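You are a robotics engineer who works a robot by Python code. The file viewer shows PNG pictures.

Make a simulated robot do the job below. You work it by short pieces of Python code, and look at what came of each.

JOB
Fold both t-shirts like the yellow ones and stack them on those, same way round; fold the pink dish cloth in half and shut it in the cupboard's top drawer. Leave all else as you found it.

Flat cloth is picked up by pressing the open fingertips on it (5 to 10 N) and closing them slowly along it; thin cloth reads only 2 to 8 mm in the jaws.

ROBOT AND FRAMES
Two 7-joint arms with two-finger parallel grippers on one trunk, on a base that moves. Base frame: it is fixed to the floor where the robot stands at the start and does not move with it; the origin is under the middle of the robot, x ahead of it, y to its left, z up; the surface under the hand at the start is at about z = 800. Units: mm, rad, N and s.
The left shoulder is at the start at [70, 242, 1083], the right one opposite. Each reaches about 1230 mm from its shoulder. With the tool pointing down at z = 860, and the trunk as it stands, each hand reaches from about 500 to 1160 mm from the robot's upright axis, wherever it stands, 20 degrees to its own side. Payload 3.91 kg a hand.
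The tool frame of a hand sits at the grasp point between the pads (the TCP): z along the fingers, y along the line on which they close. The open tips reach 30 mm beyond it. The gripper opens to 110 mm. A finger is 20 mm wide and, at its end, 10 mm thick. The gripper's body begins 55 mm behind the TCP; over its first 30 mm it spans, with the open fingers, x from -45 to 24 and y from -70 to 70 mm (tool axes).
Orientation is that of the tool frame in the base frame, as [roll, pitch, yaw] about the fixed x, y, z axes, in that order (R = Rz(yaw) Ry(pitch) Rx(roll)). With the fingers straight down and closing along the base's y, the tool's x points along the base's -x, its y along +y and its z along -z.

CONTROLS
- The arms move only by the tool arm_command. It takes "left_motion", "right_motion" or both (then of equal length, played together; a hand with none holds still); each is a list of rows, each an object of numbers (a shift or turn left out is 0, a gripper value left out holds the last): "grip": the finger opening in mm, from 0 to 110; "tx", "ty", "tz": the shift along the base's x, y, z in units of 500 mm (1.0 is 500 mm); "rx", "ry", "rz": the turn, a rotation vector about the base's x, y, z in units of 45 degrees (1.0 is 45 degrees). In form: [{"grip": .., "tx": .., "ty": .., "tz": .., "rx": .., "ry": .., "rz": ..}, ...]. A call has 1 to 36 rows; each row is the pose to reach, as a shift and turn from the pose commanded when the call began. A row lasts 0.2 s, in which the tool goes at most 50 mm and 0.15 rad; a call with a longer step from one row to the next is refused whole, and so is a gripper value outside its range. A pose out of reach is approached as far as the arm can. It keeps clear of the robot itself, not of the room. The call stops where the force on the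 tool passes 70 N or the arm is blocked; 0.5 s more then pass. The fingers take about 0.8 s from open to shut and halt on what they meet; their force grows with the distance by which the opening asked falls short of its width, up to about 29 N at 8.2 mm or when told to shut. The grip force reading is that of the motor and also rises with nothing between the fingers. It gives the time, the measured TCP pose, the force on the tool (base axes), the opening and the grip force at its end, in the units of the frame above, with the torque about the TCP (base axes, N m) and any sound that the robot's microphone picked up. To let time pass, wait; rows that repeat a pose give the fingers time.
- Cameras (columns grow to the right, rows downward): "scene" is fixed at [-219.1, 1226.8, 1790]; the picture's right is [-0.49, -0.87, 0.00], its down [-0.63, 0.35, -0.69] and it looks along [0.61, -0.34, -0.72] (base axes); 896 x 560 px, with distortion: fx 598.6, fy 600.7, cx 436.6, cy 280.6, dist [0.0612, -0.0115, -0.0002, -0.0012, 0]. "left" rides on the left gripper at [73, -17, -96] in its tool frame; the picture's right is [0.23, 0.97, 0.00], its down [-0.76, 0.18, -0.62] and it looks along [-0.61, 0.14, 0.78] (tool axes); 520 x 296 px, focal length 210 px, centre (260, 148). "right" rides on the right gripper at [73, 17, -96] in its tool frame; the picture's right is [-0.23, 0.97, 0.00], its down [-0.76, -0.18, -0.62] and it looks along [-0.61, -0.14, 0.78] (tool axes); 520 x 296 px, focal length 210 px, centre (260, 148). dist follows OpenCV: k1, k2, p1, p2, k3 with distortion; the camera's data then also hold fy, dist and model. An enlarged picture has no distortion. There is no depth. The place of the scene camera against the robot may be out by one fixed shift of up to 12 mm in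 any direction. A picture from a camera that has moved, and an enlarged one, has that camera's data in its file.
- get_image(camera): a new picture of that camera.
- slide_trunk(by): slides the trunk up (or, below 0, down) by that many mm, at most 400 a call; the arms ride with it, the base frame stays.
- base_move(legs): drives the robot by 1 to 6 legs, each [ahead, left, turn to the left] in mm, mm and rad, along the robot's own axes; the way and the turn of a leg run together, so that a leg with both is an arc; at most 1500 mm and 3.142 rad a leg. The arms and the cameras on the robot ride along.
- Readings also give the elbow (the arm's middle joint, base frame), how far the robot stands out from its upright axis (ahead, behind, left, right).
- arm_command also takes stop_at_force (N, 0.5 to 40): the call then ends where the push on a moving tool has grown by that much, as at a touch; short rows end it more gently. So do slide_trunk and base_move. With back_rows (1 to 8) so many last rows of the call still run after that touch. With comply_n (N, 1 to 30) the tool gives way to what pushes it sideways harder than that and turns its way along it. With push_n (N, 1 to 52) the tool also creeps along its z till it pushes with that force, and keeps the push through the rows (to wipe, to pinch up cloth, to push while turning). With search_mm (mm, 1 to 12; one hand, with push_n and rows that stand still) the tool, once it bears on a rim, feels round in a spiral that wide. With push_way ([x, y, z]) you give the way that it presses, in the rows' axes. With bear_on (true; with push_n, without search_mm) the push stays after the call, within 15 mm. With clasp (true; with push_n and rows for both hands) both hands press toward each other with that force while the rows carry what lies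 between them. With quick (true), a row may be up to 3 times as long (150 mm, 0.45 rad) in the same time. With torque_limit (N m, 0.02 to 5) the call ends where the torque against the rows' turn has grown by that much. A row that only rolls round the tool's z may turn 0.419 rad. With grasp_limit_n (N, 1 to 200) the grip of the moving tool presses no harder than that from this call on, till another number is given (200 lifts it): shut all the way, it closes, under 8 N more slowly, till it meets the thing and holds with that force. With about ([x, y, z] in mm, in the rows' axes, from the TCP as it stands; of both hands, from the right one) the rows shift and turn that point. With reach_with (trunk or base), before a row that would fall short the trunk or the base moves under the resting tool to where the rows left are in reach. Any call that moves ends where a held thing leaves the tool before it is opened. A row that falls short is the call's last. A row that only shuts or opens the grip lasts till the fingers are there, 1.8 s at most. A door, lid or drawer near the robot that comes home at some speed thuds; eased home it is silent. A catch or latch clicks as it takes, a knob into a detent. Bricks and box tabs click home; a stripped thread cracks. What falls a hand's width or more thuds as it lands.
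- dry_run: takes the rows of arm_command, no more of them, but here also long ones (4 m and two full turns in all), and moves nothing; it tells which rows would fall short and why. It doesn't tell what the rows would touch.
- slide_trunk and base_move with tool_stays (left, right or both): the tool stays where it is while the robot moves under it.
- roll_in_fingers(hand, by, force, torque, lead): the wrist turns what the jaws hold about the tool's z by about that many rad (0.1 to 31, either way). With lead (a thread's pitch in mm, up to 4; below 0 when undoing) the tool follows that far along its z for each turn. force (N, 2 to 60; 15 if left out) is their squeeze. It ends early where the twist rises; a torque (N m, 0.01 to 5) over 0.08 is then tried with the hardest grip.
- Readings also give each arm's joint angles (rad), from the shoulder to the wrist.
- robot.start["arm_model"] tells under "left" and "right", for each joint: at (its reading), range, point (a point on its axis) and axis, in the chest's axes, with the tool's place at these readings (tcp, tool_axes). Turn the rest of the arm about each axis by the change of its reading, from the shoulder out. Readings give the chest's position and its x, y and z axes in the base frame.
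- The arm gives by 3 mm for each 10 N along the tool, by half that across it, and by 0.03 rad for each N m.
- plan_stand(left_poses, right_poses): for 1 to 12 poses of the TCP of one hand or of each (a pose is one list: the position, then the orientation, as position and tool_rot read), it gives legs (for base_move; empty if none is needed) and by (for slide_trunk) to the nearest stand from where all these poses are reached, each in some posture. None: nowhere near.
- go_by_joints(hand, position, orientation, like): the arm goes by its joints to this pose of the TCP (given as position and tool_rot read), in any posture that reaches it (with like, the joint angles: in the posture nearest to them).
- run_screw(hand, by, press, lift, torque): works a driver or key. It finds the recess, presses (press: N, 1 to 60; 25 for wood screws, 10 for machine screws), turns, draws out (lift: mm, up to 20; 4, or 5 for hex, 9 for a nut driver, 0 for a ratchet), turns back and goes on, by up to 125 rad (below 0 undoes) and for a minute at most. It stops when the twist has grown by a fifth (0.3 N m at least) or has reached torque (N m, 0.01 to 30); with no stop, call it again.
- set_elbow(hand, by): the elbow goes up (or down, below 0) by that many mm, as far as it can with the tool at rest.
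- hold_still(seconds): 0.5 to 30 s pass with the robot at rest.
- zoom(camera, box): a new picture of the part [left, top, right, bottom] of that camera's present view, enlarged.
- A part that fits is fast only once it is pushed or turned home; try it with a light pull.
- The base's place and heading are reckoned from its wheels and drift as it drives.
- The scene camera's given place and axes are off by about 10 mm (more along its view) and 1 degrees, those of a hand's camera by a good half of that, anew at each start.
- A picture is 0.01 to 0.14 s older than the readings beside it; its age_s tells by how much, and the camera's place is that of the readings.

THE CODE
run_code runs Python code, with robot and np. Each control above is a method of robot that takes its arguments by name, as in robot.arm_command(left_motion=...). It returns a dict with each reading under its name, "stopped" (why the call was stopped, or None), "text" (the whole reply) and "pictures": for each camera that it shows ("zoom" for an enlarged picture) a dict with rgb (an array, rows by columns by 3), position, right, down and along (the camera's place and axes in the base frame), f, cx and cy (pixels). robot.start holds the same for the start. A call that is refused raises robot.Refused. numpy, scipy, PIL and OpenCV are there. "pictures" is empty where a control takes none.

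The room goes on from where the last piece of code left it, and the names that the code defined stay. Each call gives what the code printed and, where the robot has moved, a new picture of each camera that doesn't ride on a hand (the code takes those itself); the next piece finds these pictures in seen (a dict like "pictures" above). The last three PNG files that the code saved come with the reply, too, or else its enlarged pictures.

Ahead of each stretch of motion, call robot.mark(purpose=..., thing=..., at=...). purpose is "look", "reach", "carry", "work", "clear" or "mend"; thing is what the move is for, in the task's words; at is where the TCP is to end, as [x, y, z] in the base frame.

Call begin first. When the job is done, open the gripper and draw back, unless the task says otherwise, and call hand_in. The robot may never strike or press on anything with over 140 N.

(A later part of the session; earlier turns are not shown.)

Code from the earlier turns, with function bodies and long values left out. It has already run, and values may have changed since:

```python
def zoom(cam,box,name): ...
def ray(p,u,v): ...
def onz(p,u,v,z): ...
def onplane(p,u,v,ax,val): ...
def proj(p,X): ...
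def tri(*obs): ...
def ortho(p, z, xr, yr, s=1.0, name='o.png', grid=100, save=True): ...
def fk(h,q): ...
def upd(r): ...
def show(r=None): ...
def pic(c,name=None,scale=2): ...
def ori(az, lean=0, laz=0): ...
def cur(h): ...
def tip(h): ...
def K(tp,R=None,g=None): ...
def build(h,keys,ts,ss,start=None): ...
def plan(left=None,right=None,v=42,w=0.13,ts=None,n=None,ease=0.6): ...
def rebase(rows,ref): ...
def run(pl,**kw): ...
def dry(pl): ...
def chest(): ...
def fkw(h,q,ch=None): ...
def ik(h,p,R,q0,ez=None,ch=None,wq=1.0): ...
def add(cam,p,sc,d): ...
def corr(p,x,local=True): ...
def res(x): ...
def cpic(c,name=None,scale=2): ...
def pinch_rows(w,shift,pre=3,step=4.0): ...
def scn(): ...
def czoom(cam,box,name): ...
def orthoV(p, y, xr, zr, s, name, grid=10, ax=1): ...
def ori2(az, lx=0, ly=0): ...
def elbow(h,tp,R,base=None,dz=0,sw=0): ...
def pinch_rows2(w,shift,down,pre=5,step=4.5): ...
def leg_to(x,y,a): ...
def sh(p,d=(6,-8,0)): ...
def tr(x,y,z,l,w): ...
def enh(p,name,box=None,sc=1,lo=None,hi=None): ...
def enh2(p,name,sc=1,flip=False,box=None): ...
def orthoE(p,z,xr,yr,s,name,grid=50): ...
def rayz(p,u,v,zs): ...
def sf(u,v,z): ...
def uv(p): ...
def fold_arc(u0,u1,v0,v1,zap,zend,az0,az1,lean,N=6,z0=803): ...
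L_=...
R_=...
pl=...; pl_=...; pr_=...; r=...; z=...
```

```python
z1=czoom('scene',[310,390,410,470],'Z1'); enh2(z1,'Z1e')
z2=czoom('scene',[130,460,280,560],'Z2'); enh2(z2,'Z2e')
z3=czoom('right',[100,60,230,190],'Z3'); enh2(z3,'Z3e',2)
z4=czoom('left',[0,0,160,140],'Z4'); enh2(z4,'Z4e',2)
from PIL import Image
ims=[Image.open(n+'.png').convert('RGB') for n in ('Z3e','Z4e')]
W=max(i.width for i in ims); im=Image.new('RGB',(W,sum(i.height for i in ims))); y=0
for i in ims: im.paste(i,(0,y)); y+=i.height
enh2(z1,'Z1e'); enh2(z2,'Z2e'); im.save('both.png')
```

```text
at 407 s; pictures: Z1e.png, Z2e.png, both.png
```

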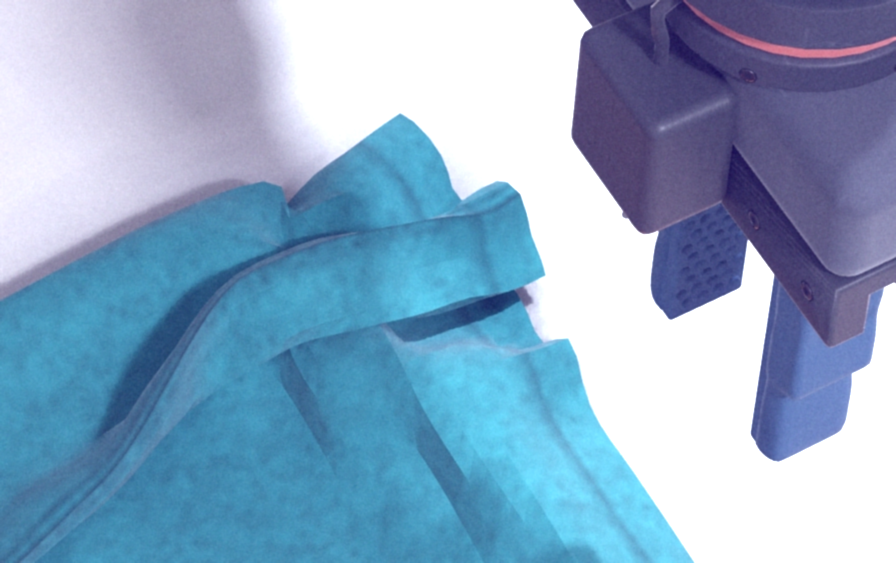

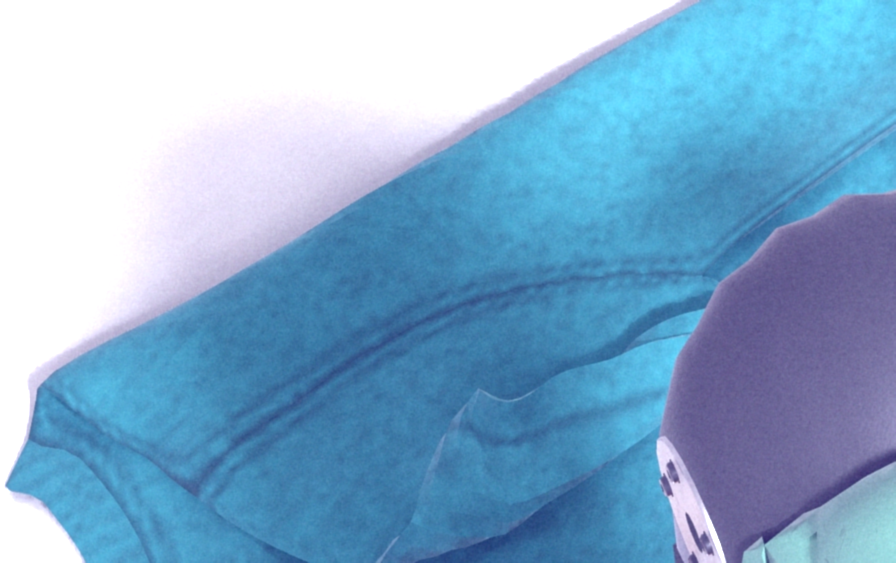

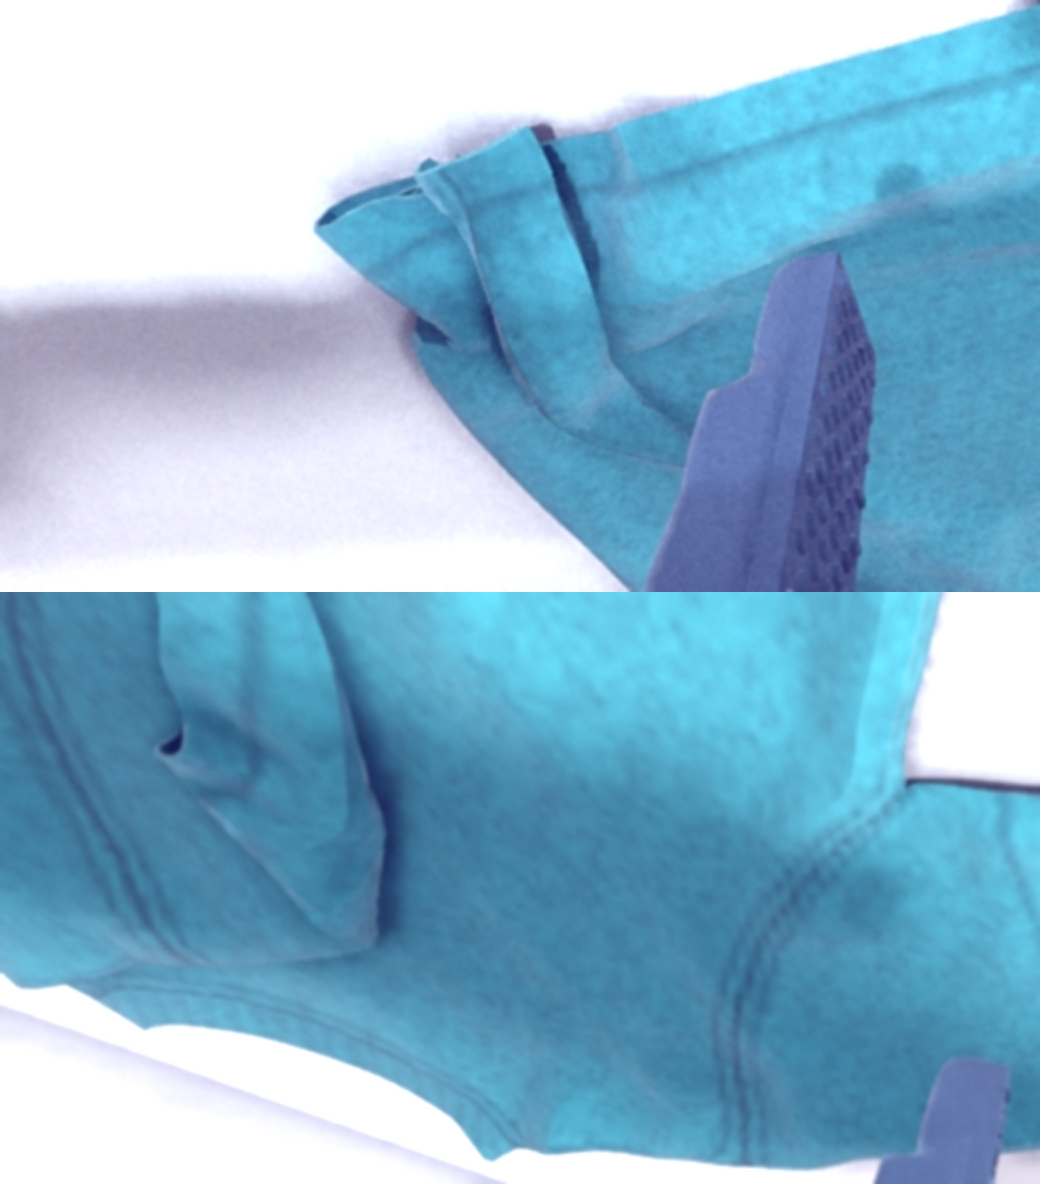

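```python
def t(*o):
    p,e=tri(*o); return uv(p),round(p[2],1),e
print('hem free',t((z1,520,192),(z3,420/2,172/2)))
print('hem fold',t((z1,543,273),(z3,533/2,127/2)))
print('fold corner',t((z1,402,114),(z3,316/2,230/2)))
print('wrinkle',t((z1,568,340),(z3,612/2,128/2)))
print('notch',t((z1,289,208),(z3,447/2,342/2)))
print('cuff tip',t((z2,478,390),(z4,160/2,156/2)))
print('seam end',t((z2,205,497),(z4,175/2,370/2)))
print('collar tip',t((z2,7,487),(z4,145/2,435/2)))
for nm,(u,v) in dict(foldfar=(378,940-592),foldmid=(383,830-592),foldnear=(305,2),freenear=(160,30)).items():
    print(nm,uv(onz(z4,u/2,v/2,818)))
for nm,(u,v) in dict(tipL=(541,252),cuffL=(508,96),pitL=(429,89),seamL=(352,269),colL=(232,267)).items():
    print(nm,uv(onz(pl_,u/2,v/2,807)),onz(pl_,u/2,v/2,807).round())
for nm,(u,v) in dict(hemL=(624,100),s1=(651,160),s2=(655,250)).items():
    print(nm,uv(onz(pr_,u/2,v/2,807)),onz(pr_,u/2,v/2,807).round())
print('hemL',t((z,752,421),(pr_,624/2,100/2)))
```

```text
hem free (array([32.3, -5.7]), np.float64(821.8), [3.1, 3.1])
hem fold (array([13.3, -1.7]), np.float64(807.3), [0.5, 0.5])
fold corner (array([73.5,  7. ]), np.float64(813.0), [1.4, 1.4])
wrinkle (array([-5.8,  2.6]), np.float64(807.8), [1.9, 1.9])
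notch (array([62.5, 45.8]), np.float64(816.9), [1.9, 1.9])
cuff tip (array([ -8.5, 300.3]), np.float64(824.9), [2.0, 2.0])
seam end (array([ 11.8, 372.8]), np.float64(817.9), [5.7, 5.7])
collar tip (array([ 48.9, 421.8]), np.float64(804.7), [2.0, 2.0])
foldfar [-37.3 340.1]
foldmid [-44.7 305.5]
foldnear [-39.6 257.6]
freenear [ -9.4 275.4]
tipL [-244.8  319.7] [  31. 1360.  807.]
cuffL [-191.2  237.2] [  92. 1283.  807.]
pitL [-155.5  249.4] [ 127. 1298.  807.]
seamL [-131.8  392.6] [ 137. 1443.  807.]
colL [-49.2 431.5] [ 216. 1489.  807.]
hemL [-141.1   -1.9] [ 164. 1049.  807.]
s1 [-154.6   35.5] [ 147. 1085.  807.]
s2 [-157.8  105.7] [ 137. 1155.  807.]
hemL (array([-142.6,    1.9]), np.float64(799.4), [0.2, 0.2])
at 407 s; pictures: none, as the robot has not moved
```

```python
robot.mark(purpose="work",thing="teal t-shirt, brush the folded side flat",at=list(sf(-120,288,848).round()))
A=ori2(95,-15,0)
L_=[K(sf(-60,275,885),ori2(97,-12,2),40),K(sf(-14,285,848),A,40),K(sf(-18,285,825),A,40),K(sf(-64,286,821),A,40),K(sf(-122,288,818),A,40)]
R_=[K(sf(-5,15,880),ori2(95,-12,2),40),K(sf(27,26,845),A,40),K(sf(24,27,821.5),A,40),K(sf(-14,27,818.5),A,40),K(sf(-56,27,817.5),A,40)]
pl=plan(left=L_,right=R_,ts=[0,1.0,1.6,2.2,3.0,4.0])
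r=dry(pl)
if 'every row' in r['text']:
    r=run(pl)
    robot.mark(purpose="reach",thing="teal t-shirt, left sleeve and hem corner",at=[66,1356,845])
    pl=plan(left=[K(sf(-165,298,845),ori2(94,-7,0),34),K(sf(-208,311,832),ori2(92,-1,0),32),K([66,1356,815],ori2(92,0,0),32)],
            right=[K(sf(-88,20,843),ori2(97,-7,0),34),K([185,1066,832],ori2(100,-1,0),32),K([183,1066,817],ori2(100,0,0),32)],v=26)
    r=dry(pl)
    if 'every row' in r['text']:
        r=run(pl); show()
        pl_=cpic('left','L'); pr_=cpic('right','R'); z=czoom('scene',[100,370,440,560],'Z'); enh2(z,'Ze')
```

```text
dry 15 rows: every row is in reach
>> ["left joints allow a turn about the tool's z of: [4.363, -1.571]", "right joints allow a turn about the tool's z of: [2.094, -3.84]"]
dry 7 rows: every row is in reach
>> ["left joints allow a turn about the tool's z of: [4.189, -1.745]", "right joints allow a turn about the tool's z of: [1.92, -4.014]"]
left [  66.1 1356.4  845.3] [-3.14, 0.0, -1.54] F [ 0.2  0.7 -0.4] g 31.4 0.0 elb [-372.0, 1138.0, 1179.0] q [1.58, 0.6, -1.85, 1.55, 1.57, -1.29, 1.24]
right [ 183.2 1066.6  846.8] [-3.14, 0.0, -1.39] F [0.4 0.4 0.4] g 31.0 0.0 elb [618.0, 890.0, 1223.0] q [1.68, 0.57, -1.99, 2.11, 1.45, -1.21, 1.11]
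t 413.5 stopped None base [0.6, 485.8, 1.318] chest [-3.4, 501.7, 1184.2]
at 414 s; pictures: scene, R.png, Z.png, Ze.png
```

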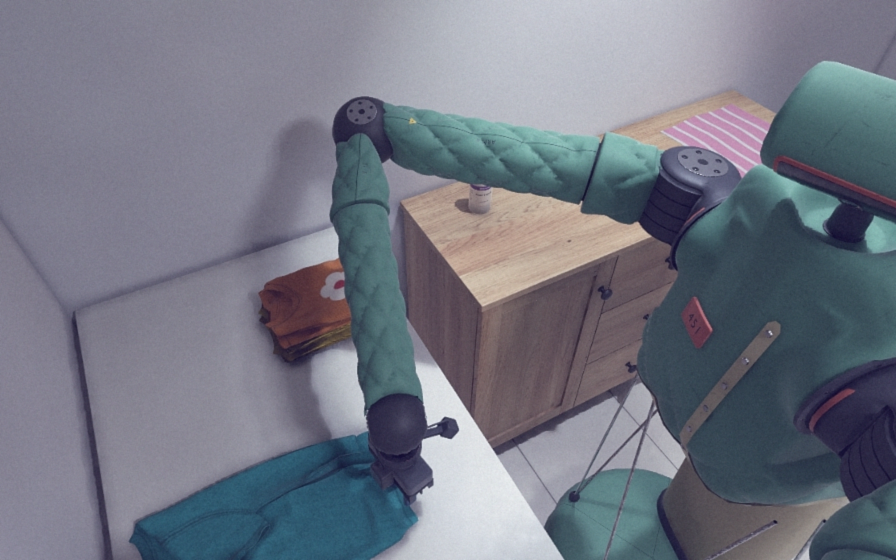

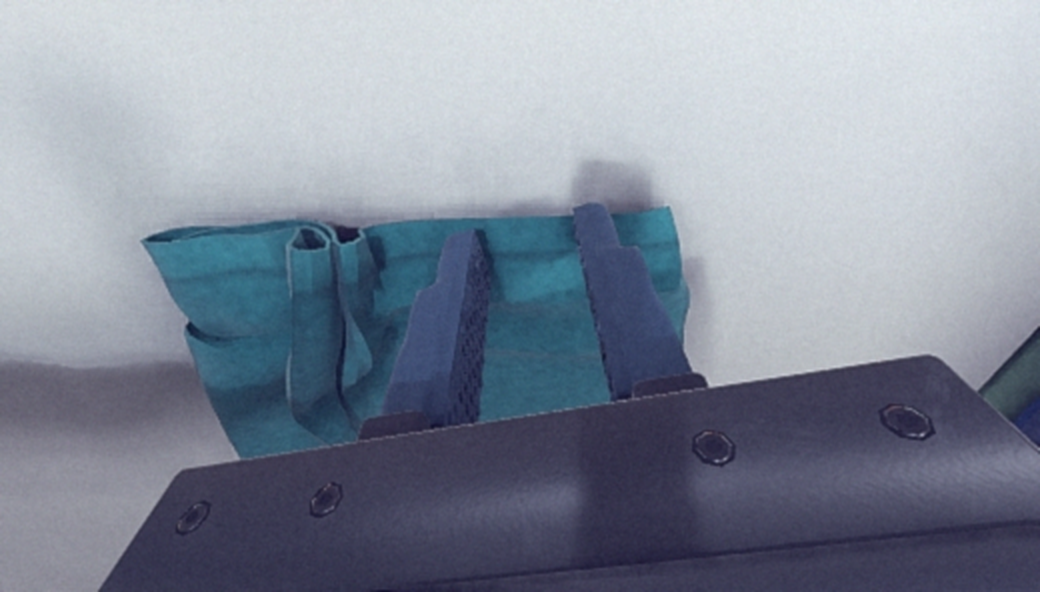

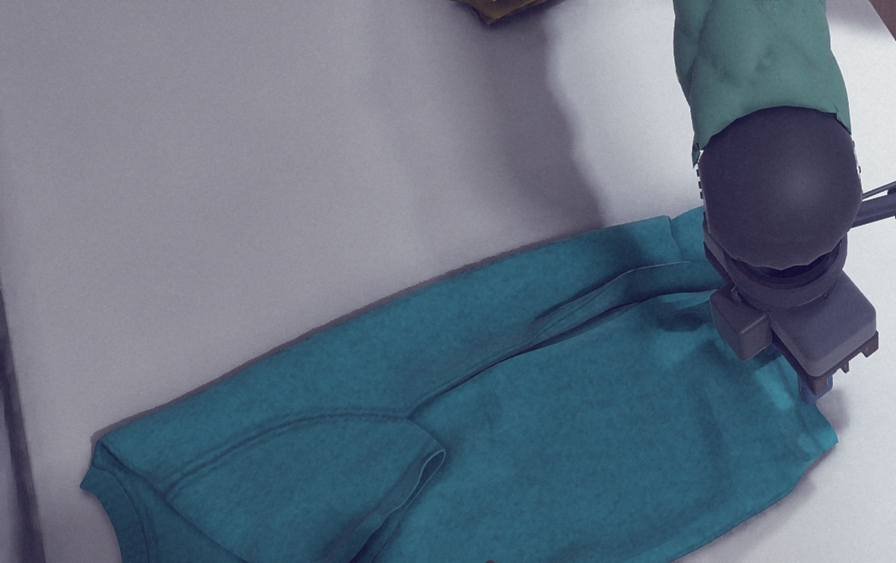

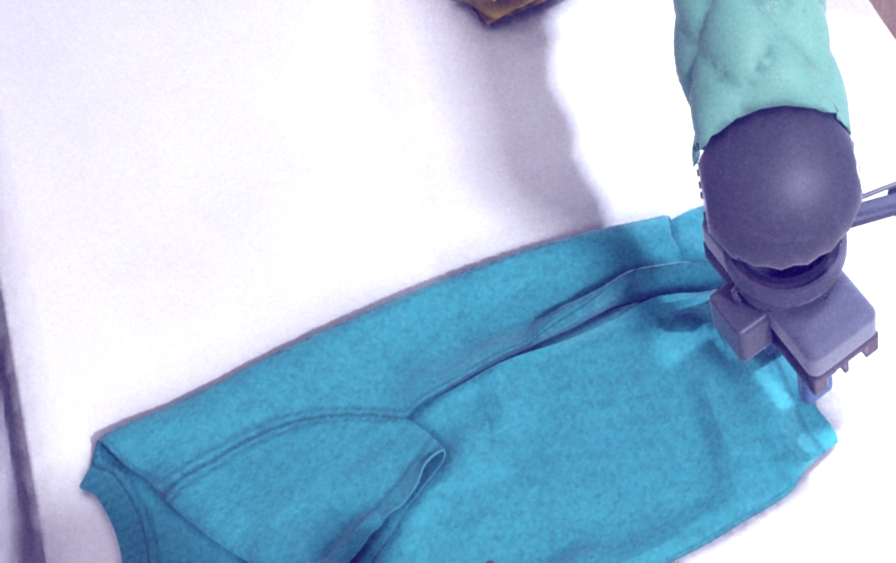

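```python
for nm,(u,v,zz) in dict(foldc=(141,240,811),notch=(188,328,812),foldside=(240,455,812),free=(287,245,822),dfold=(328,245,822),ruck=(362,238,815),ruckbase=(375,225,806),hemL=(668,207,805),sideL=(690,295,808)).items():
    print(nm,uv(onz(pr_,u/2,v/2,zz)))
for (u,v) in [(700,208),(668,216),(520,250),(380,300),(230,375),(105,434),(81,486)]:
    print('S',uv(onz(z,u,v,812)))
for (u,v) in [(838,440),(790,490),(680,560)]:
    print('SL',uv(onz(z,u,v,806)))
z3=czoom('right',[55,90,225,240],'Z3'); enh2(z3,'Z3e',2)
ortho(z,810,(50,500),(1000,1520),1.6,'o.png',50)
pl_=cpic('left','L')
```

```text
foldc [15.5 -3. ]
notch [24.4 37.3]
foldside [ 55.6 128.4]
free [-42.1   1. ]
dfold [-55.3   3. ]
ruck [-63.7   5.7]
ruckbase [-65.8   6. ]
hemL [-169.6   14.9]
sideL [-180.1   53.9]
S [11.2 12.6]
S [17.8 33.7]
S [ 49.4 127.9]
S [ 66.3 218.8]
S [ 69.6 316. ]
S [ 74.3 391.5]
S [ 50.  411.8]
SL [-173.1   18.1]
SL [-182.9   58.3]
SL [-182.3  132.7]
at 414 s; pictures: Z3e.png, o.png, L.png
```

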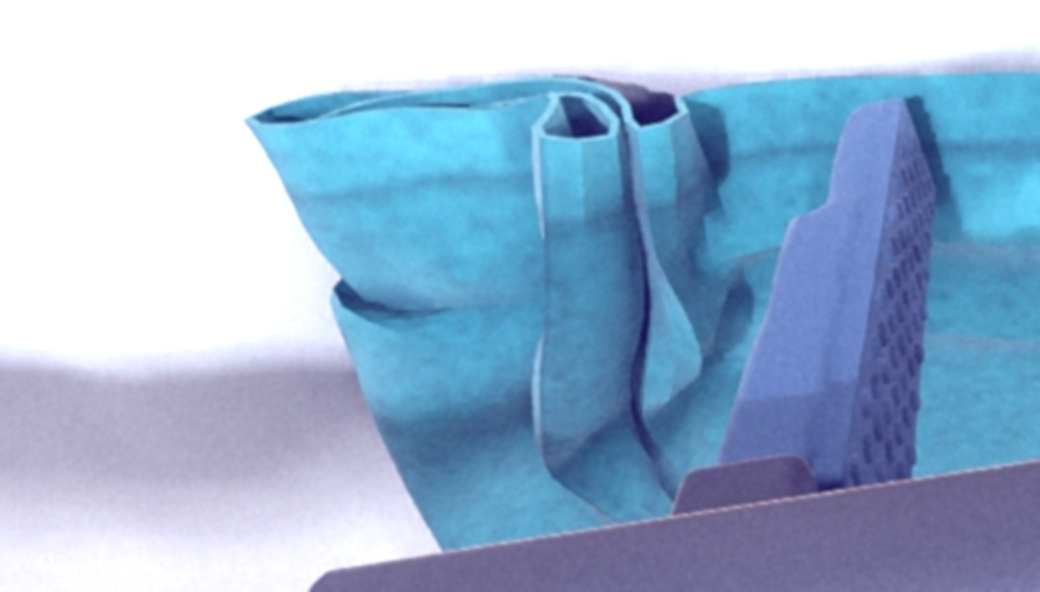

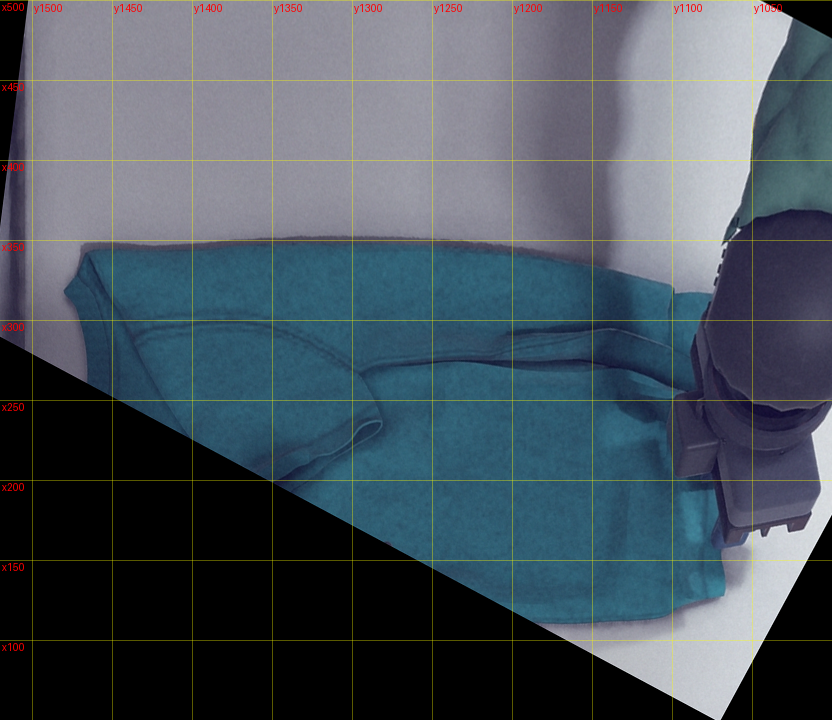

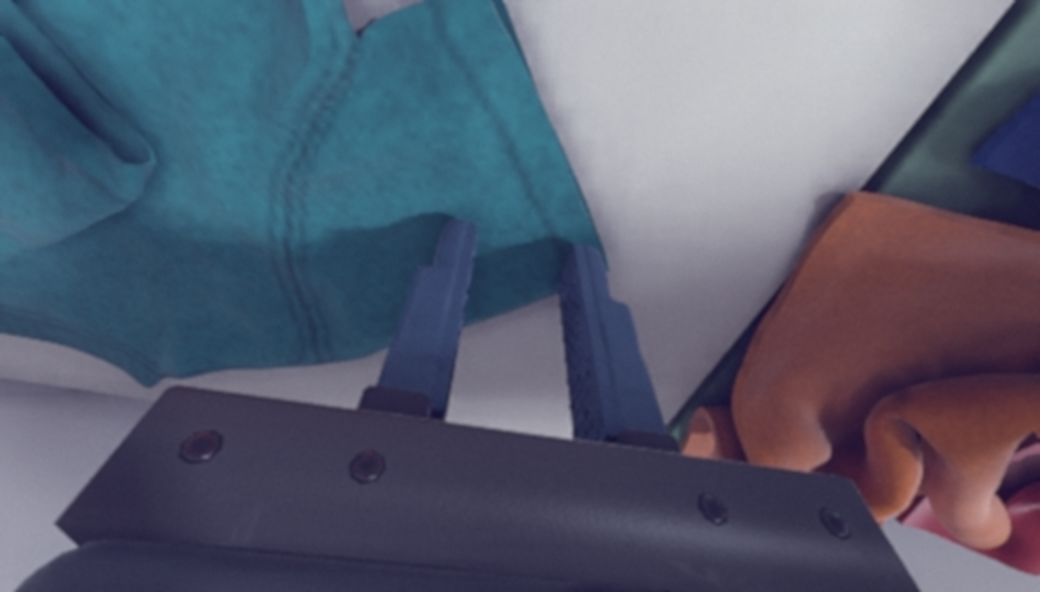

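```python
def ony(p,u,v,Y):
    d=ray(p,u,v); d=np.array(d[1] if isinstance(d,tuple) else d); o=np.array(p['position']); return o+d*(Y-o[1])/d[1]
print(z3['position'])
print('base', [onz(z3,u/2,v/2,804).round(1) for u,v in [(380,92),(560,78),(720,88),(900,72)]])
for Y in (1058,1062,1066):
    print(Y,{nm:ony(z3,u/2,v/2,Y).round() for nm,(u,v) in dict(fold=(248,120),flapmid=(470,112),flaproot=(555,95),rollL=(535,130),rolltop=(580,138),rollR=(612,130),ruck0=(632,120),rucktop=(670,120),ruck1=(685,98),base=(720,88)).items()})
```

```text
[182.7 993.7 940.3]
base [array([ 299.2, 1062.2,  804. ]), array([ 265. , 1061.3,  804. ]), array([ 236.5, 1065. ,  804. ]), array([ 203. , 1063.6,  804. ])]
1058 {'fold': array([ 310., 1058.,  820.]), 'flapmid': array([ 272., 1058.,  821.]), 'flaproot': array([ 259., 1058.,  817.]), 'rollL': array([ 258., 1058.,  828.]), 'rolltop': array([ 249., 1058.,  831.]), 'rollR': array([ 245., 1058.,  829.]), 'ruck0': array([ 243., 1058.,  826.]), 'rucktop': array([ 237., 1058.,  827.]), 'ruck1': array([ 236., 1058.,  820.]), 'base': array([ 231., 1058.,  817.])}
1062 {'fold': array([ 318., 1062.,  812.]), 'flapmid': array([ 277., 1062.,  814.]), 'flaproot': array([ 264., 1062.,  809.]), 'rollL': array([ 262., 1062.,  821.]), 'rolltop': array([ 254., 1062.,  824.]), 'rollR': array([ 249., 1062.,  822.]), 'ruck0': array([ 247., 1062.,  819.]), 'rucktop': array([ 240., 1062.,  820.]), 'ruck1': array([ 240., 1062.,  813.]), 'base': array([ 234., 1062.,  810.])}
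1066 {'fold': array([ 326., 1066.,  805.]), 'flapmid': array([ 283., 1066.,  806.]), 'flaproot': array([ 269., 1066.,  801.]), 'rollL': array([ 267., 1066.,  814.]), 'rolltop': array([ 258., 1066.,  818.]), 'rollR': array([ 253., 1066.,  815.]), 'ruck0': array([ 250., 1066.,  812.]), 'rucktop': array([ 243., 1066.,  813.]), 'ruck1': array([ 243., 1066.,  805.]), 'base': array([ 237., 1066.,  802.])}
at 414 s; pictures: none, as the robot has not moved
```

```python
robot.mark(purpose="reach",thing="teal t-shirt, left hem corner",at=[154,1079,833])
pl=plan(right=[K([168,1073,821],ori2(102,0,0),32),K([154,1079,816],ori2(104,0,0),32)],v=20)
r=run(pl)
r=robot.arm_command(left_motion=pinch_rows(32,[13,0],pre=8),right_motion=pinch_rows(32,[13,3],pre=8),push_n=7); upd(r); show()
print(tip('left'),tip('right'))
pl_=cpic('left','L'); pr_=cpic('right','R')
```

```text
>> ["right joints allow a turn about the tool's z of: [1.92, -4.014]"]
left [  78.9 1356.3  832.7] [3.14, 0.0, -1.54] F [-1.2  0.9  7. ] g 2.1 29.1 elb [-358.0, 1142.0, 1169.0] q [1.56, 0.57, -1.84, 1.53, 1.56, -1.29, 1.24]
right [ 165.3 1081.8  833.1] [-3.14, 0.0, -1.32] F [-1.   0.   7.3] g 3.0 10.0 elb [599.0, 908.0, 1214.0] q [1.66, 0.52, -1.99, 2.06, 1.45, -1.2, 1.04]
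t 418.3 stopped None base [0.7, 485.7, 1.318] chest [-3.9, 500.4, 1185.6]
[  78.8 1356.4  802.7] [ 165.4 1081.8  803.1]
at 418 s; pictures: scene, L.png, R.png
```

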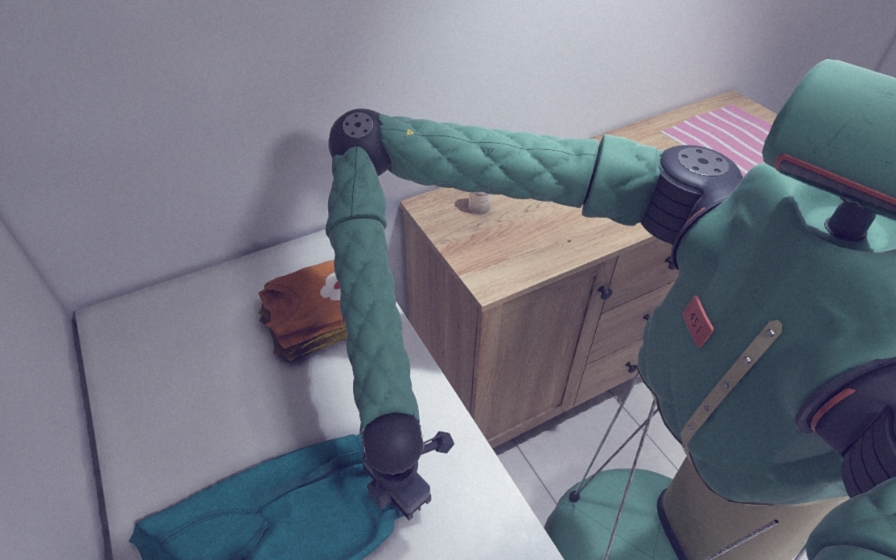

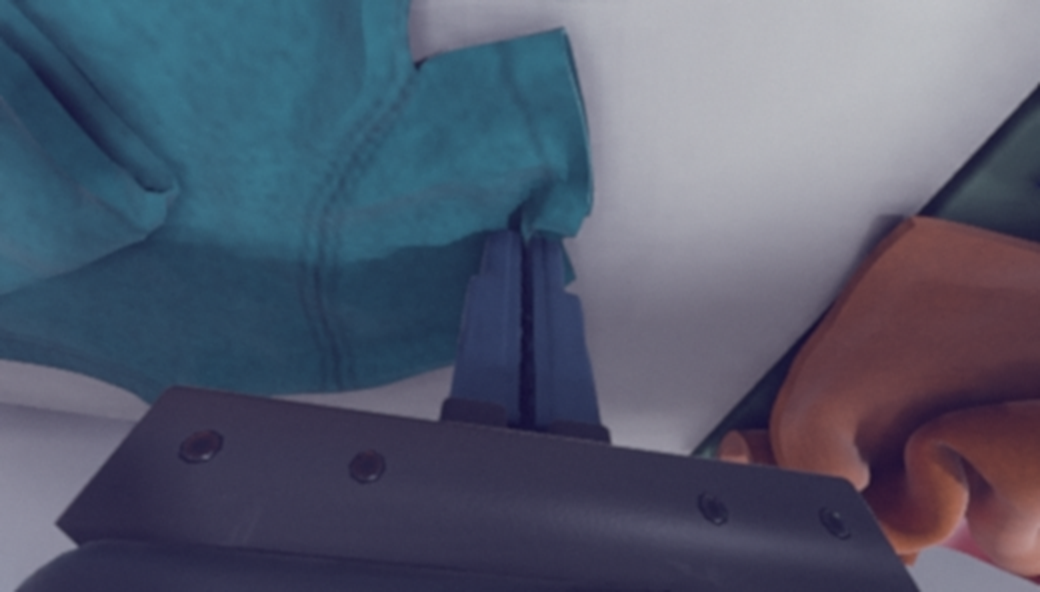

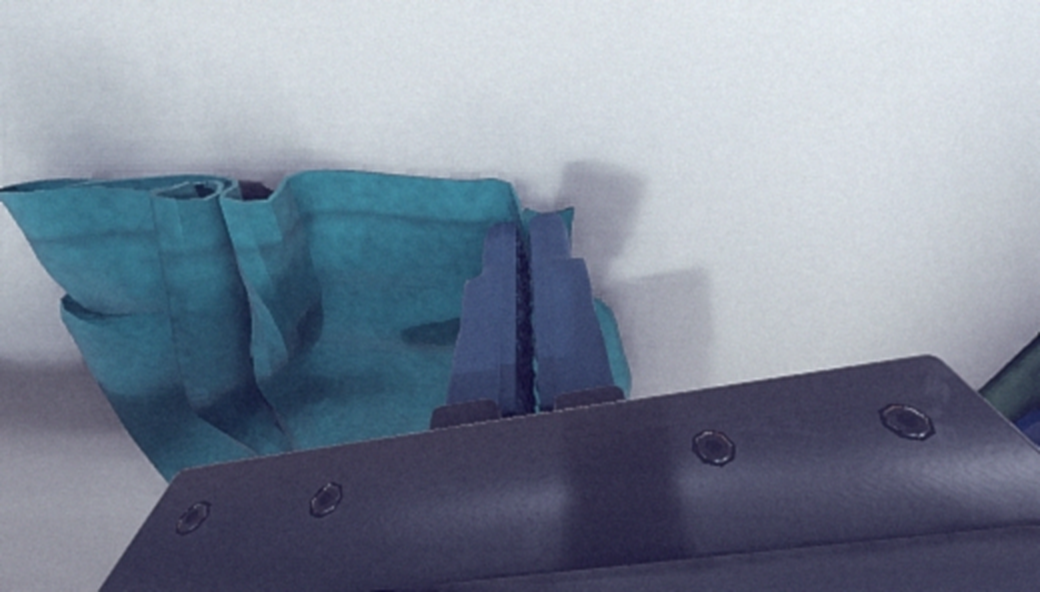

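```python
robot.mark(purpose="work",thing="teal t-shirt, fold left side",at=[140,1074,839])
pl=plan(left=[K([78,1356,812],ori2(92,0,0))],right=[K([140,1073,809],ori2(100,0,0))],v=10)
r=run(pl); show()
pr_=cpic('right','R')
for nm,(u,v,zz) in dict().items(): pass
z=czoom('scene',[100,370,440,560],'Z')
```

```text
>> ["left joints allow a turn about the tool's z of: [4.189, -1.745]", "right joints allow a turn about the tool's z of: [1.92, -4.014]"]
left [  78.1 1355.6  839. ] [-3.14, -0.0, -1.53] F [ 0.7  0.9 -0.4] g 2.1 28.2 elb [-363.0, 1141.0, 1171.0] q [1.56, 0.58, -1.83, 1.54, 1.56, -1.3, 1.25]
right [ 141.3 1072.7  836.6] [-3.14, 0.0, -1.4] F [0.6 0.4 0.1] g 2.8 10.3 elb [585.0, 919.0, 1211.0] q [1.65, 0.49, -1.98, 2.07, 1.44, -1.22, 1.17]
t 419.6 stopped None base [0.7, 485.8, 1.318] chest [-3.7, 501.8, 1185.5]
at 421 s; pictures: scene, R.png, Z.png
```

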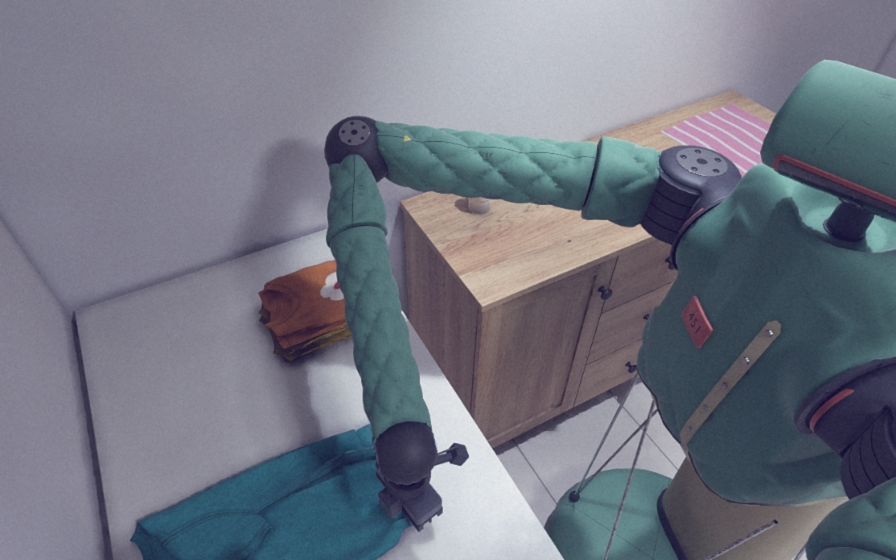

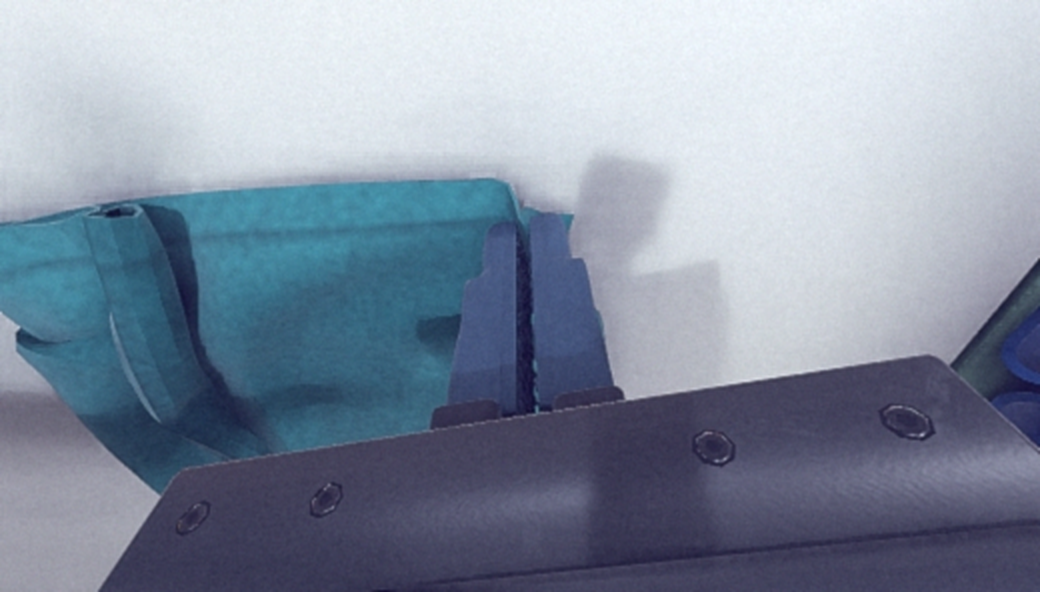

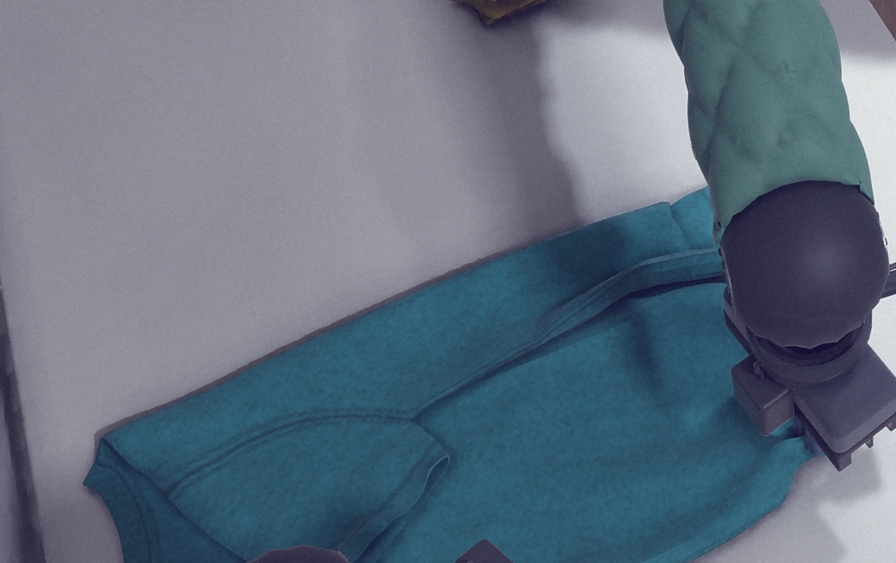

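```python
for (u,v) in [(705,190),(668,201),(520,250),(380,305),(230,372),(105,432),(83,484)]:
    print('S',onz(z,u,v,812).round())
for (u,v) in [(790,495),(690,560)]:
    print('SL',onz(z,u,v,806).round())
for nm,(u,v,zz) in dict(notch=(17,335,812),foldside=(160,490,812),free=(88,210,821),dfold=(140,208,815),hem=(300,185,805)).items():
    print(nm,onz(pr_,u/2,v/2,zz).round())
pl_=cpic('left','L')
print(tip('left'),tip('right'))
```

```text
S [ 325. 1069.  812.]
S [ 329. 1095.  812.]
S [ 342. 1196.  812.]
S [ 347. 1289.  812.]
S [ 347. 1385.  812.]
S [ 344. 1460.  812.]
S [ 317. 1477.  812.]
SL [ 114. 1107.  806.]
SL [ 108. 1174.  806.]
notch [ 338. 1100.  812.]
foldside [ 353. 1217.  812.]
free [ 265. 1047.  821.]
dfold [ 256. 1050.  815.]
hem [ 212. 1050.  805.]
[  78.2 1355.5  809. ] [ 141.3 1072.7  806.6]
at 424 s; pictures: L.png
```

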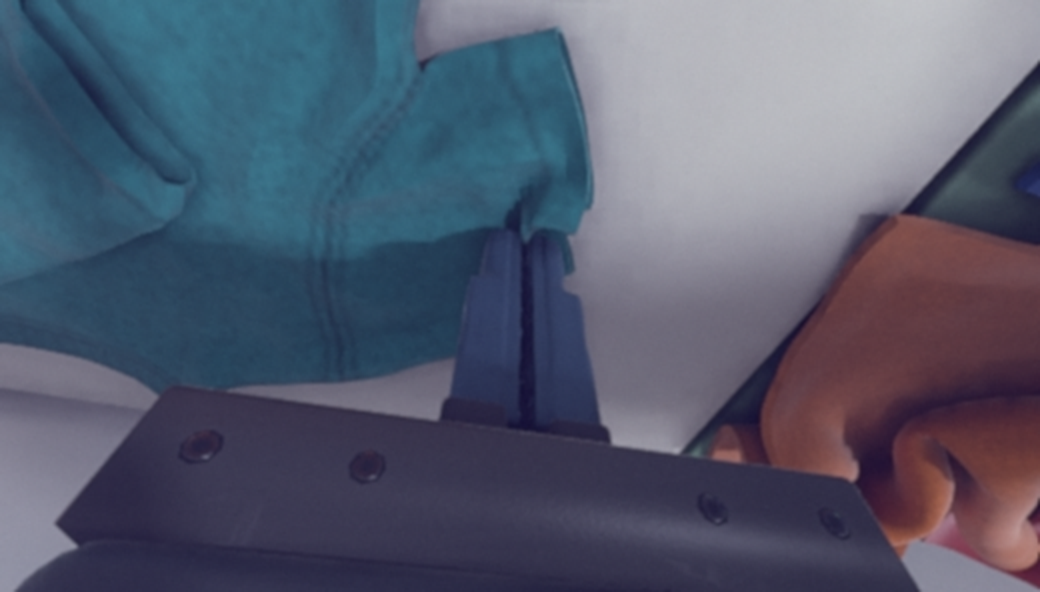

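```python
print(onz(pl_,190/2,185/2,815).round())
TH=0.; O2=np.array([268.,1055.]); U2=np.array([1.,0]); V2=np.array([0,1.])
robot.mark(purpose="work",thing="teal t-shirt, fold left side",at=[291,1356,857])
pl=plan(left=fold_arc(78-268,274-268,301,301,900,832,92,88,-40,z0=809),right=fold_arc(141-268,197-268,18,18,834,820,100,88,-40,z0=808),v=22)
r=dry(pl)
if 'every row' in r['text']:
    r=run(pl); show()
    pl_=cpic('left','L'); pr_=cpic('right','R'); z=czoom('scene',[100,370,440,560],'Z')
```

```text
[ 183. 1358.  815.]
dry 18 rows: every row is in reach
>> ["left joints allow a turn about the tool's z of: [4.014, -1.92]", "right joints allow a turn about the tool's z of: [2.967, -3.665]"]
left [ 295.  1355.8  855.3] [2.45, -0.02, -1.6] F [ 0.1  0.6 -0.6] g 2.1 28.9 elb [-6.0, 1113.0, 1165.0] q [1.56, -0.1, -2.02, 0.83, 1.59, -1.86, 1.11]
right [ 216.7 1073.2  843.5] [2.44, -0.02, -1.6] F [0.6 0.6 0.6] g 2.8 10.1 elb [714.0, 763.0, 1120.0] q [1.42, 0.86, -1.77, 2.05, 1.84, -0.8, 0.75]
t 428.9 stopped None base [0.7, 485.7, 1.318] chest [1.2, 500.7, 1184.8]
at 429 s; pictures: scene, L.png, R.png, Z.png
```

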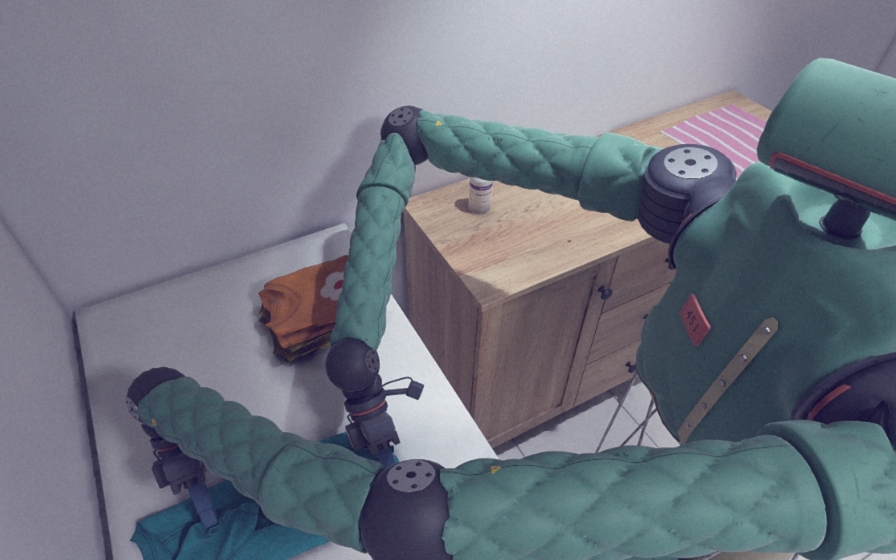

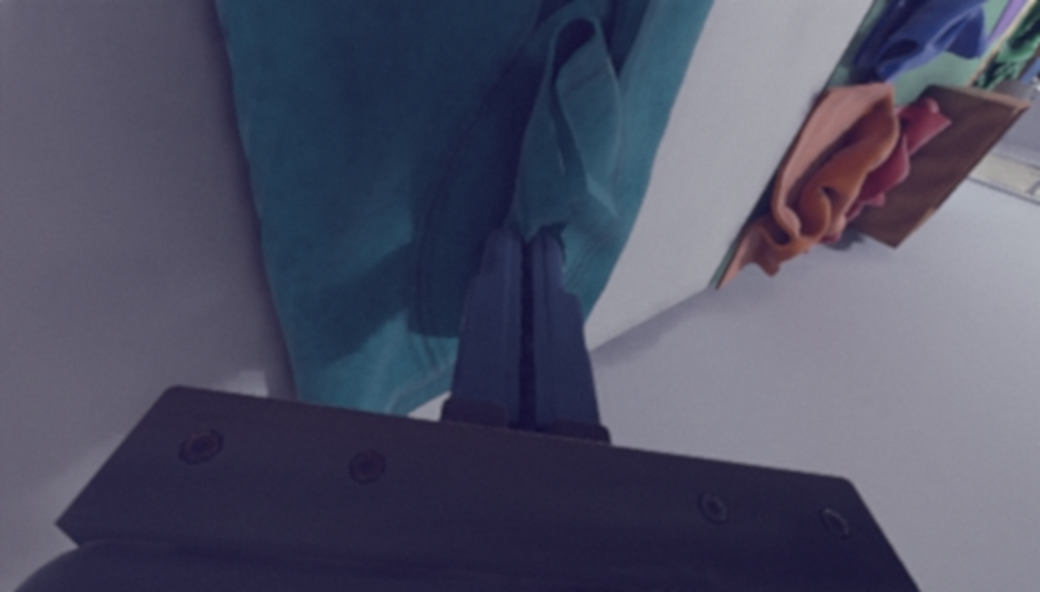

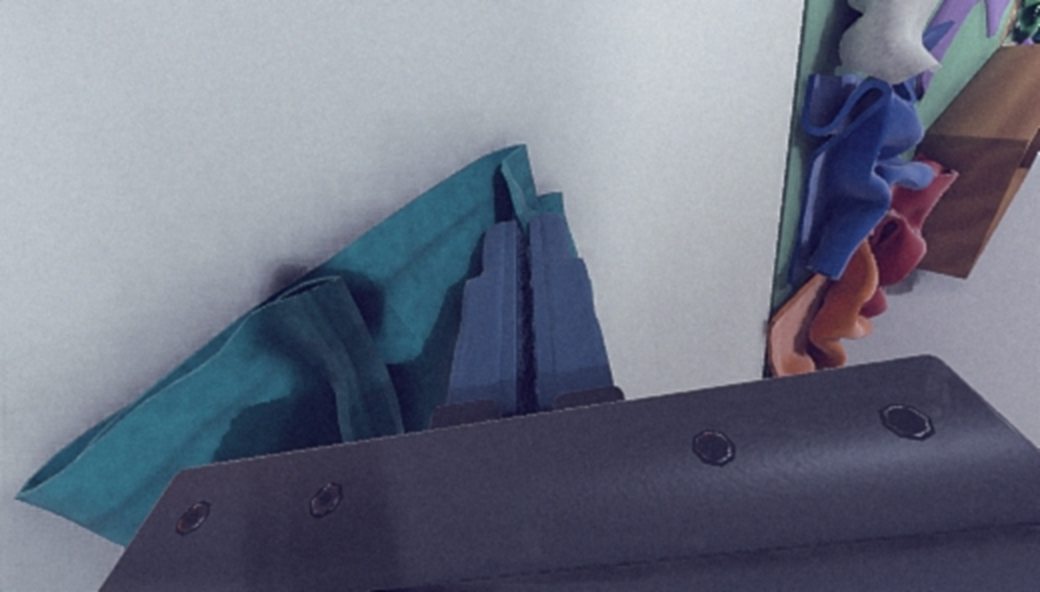

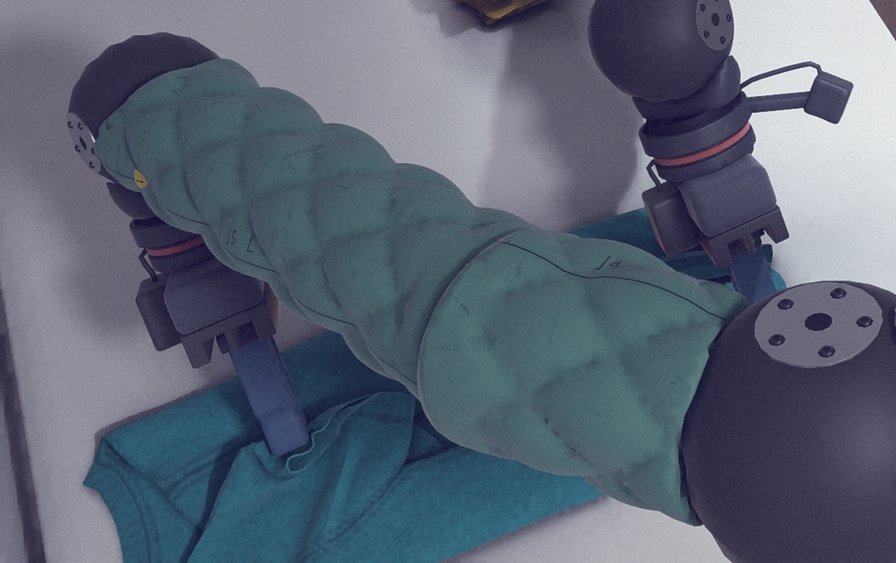

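```python
for (u,v) in [(600,497),(520,530),(445,561)]:
    print('S',onz(z,u,v,809).round())
for (u,v) in [(712,0),(660,150),(590,315)]:
    print('Lleft',onz(pl_,u/2,v/2,814).round())
for (u,v) in [(215,0),(258,220),(297,390)]:
    print('Lright',onz(pl_,u/2,v/2,811).round())
for nm,(u,v,zz) in dict(foldc=(522,145,808),rfold=(16,497,811),hem=(400,208,805)).items():
    print(nm,onz(pr_,u/2,v/2,zz).round())
print('cuff inner',tri((z,385,394),(pl_,590/2,12/2)))
z3=czoom('right',[200,50,330,150],'Z3'); enh2(z3,'Z3e',2)
z4=czoom('left',[200,0,380,160],'Z4'); enh2(z4,'Z4e',2)
```

```text
S [ 165. 1208.  809.]
S [ 169. 1256.  809.]
S [ 173. 1300.  809.]
Lleft [ 183. 1277.  814.]
Lleft [ 178. 1337.  814.]
Lleft [ 184. 1442.  814.]
Lright [ 350. 1295.  811.]
Lright [ 351. 1341.  811.]
Lright [ 351. 1409.  811.]
foldc [ 180. 1049.  808.]
rfold [ 331. 1058.  811.]
hem [ 227. 1048.  805.]
cuff inner (array([ 273.5, 1293.4,  835.1]), [7.8, 7.8])
at 429 s; pictures: Z3e.png, Z4.png, Z4e.png
```

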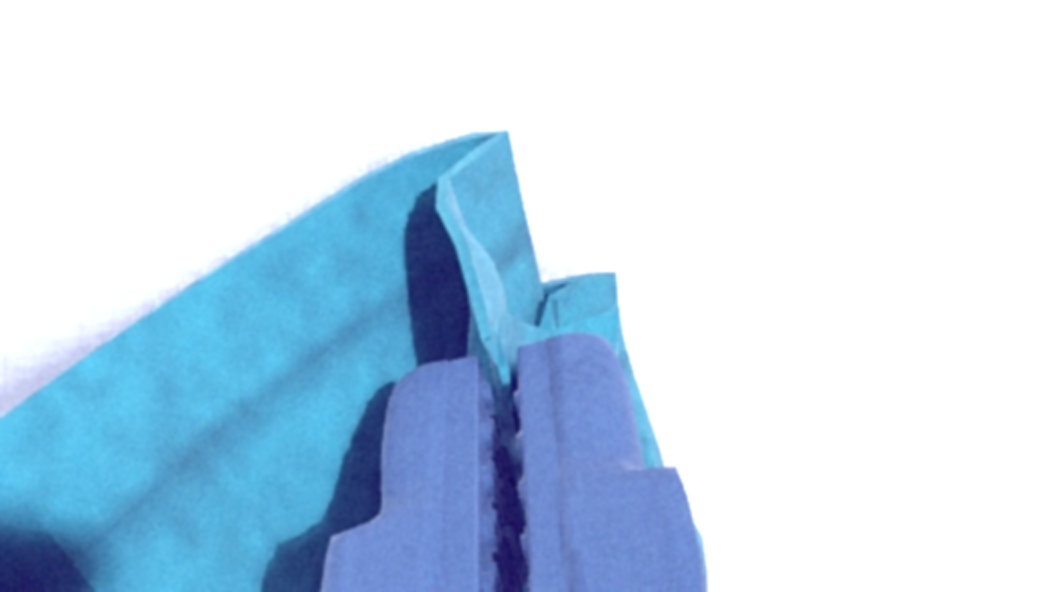

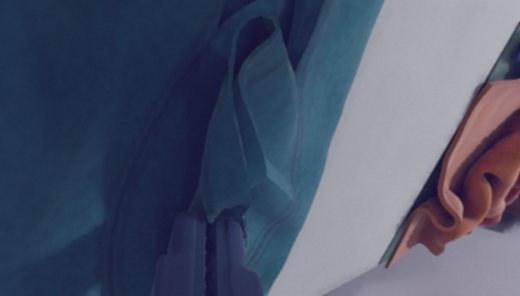

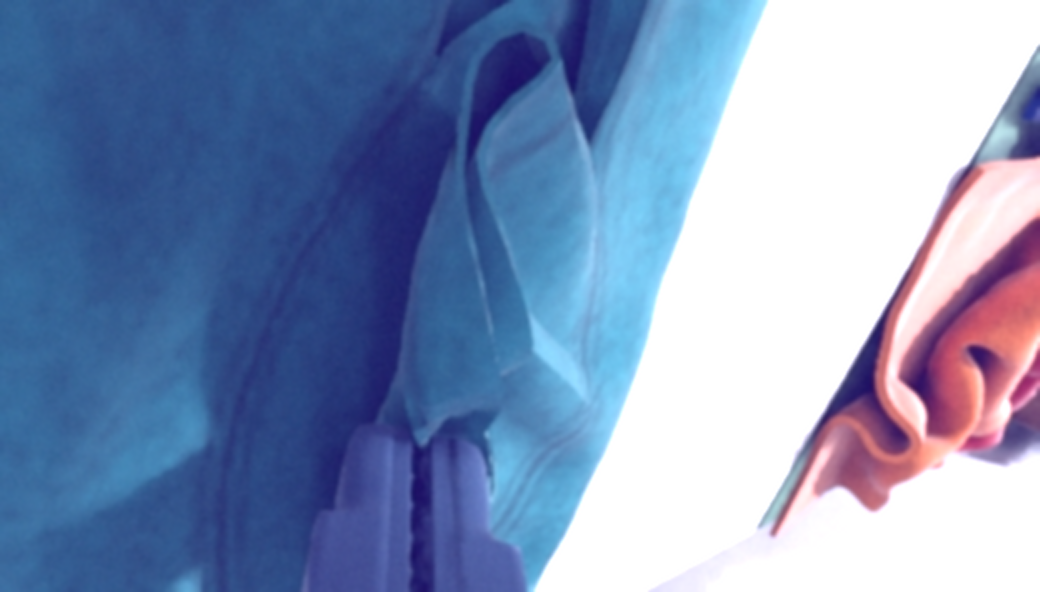

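```python
robot.mark(purpose="work",thing="teal t-shirt, brush the folded side flat",at=[352,1335,862])
L_=[K([270,1356,833],ori2(88,-26,0),24),K([266,1346,837],ori2(89,2,0),34),K([302,1337,833],ori2(90,14,0),38),K([358,1335,832],ori2(90,14,0),38)]
R_=[K([196,1073,821],ori2(88,-26,0),20),K([198,1075,823],ori2(89,2,0),28),K([226,1077,820],ori2(90,14,0),32),K([264,1077,820],ori2(90,14,0),32)]
pl=plan(left=L_,right=R_,ts=[0,0.8,1.6,2.4,3.4])
r=dry(pl)
if 'every row' in r['text']:
    r=run(pl)
    robot.mark(purpose="reach",thing="teal t-shirt, hem end",at=[185,1075,915])
    pl=plan(left=[K([350,1325,890],ori2(80,14,0),38),K([240,1230,915],ori2(45,15,0),40),K([185,1078,885],ori2(0,18,0),40)],
            right=[K([295,1070,870],ori2(102,5,0),36),K([345,1065,900],ori2(138,-8,0),40),K([332,1078,885],ori2(180,-18,0),40)],v=42,w=0.14)
    r=dry(pl)
    if 'every row' in r['text']:
        r=run(pl); show()
        pl_=cpic('left','L'); pr_=cpic('right','R'); z=czoom('scene',[100,370,440,560],'Z')
```

```text
dry 24 rows: every row is in reach
>> ["left joints allow a turn about the tool's z of: [4.189, -1.745]", "right joints allow a turn about the tool's z of: [1.745, -4.189]"]
dry 16 rows: every row is in reach
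>> ["left joints allow a turn about the tool's z of: [3.142, -2.793]", "right joints allow a turn about the tool's z of: [4.014, -2.094]"]
left [ 175.1 1077.5  914.2] [-3.14, 0.31, -3.14] F [ 0.5  0.8 -0.2] g 38.2 0.0 elb [-377.0, 1137.0, 1180.0] q [1.57, 0.61, -1.75, 2.13, 1.4, -1.11, 0.24]
right [ 340.7 1078.   913.7] [-3.14, 0.32, 0.0] F [0.6 0.6 0.5] g 38.7 0.1 elb [738.0, 722.0, 1217.0] q [1.7, 0.95, -1.9, 2.07, 1.75, -1.11, -0.8]
t 438.6 stopped None base [0.7, 485.8, 1.318] chest [-1.6, 499.4, 1183.6]
at 439 s; pictures: scene, L.png, R.png, Z.png
```

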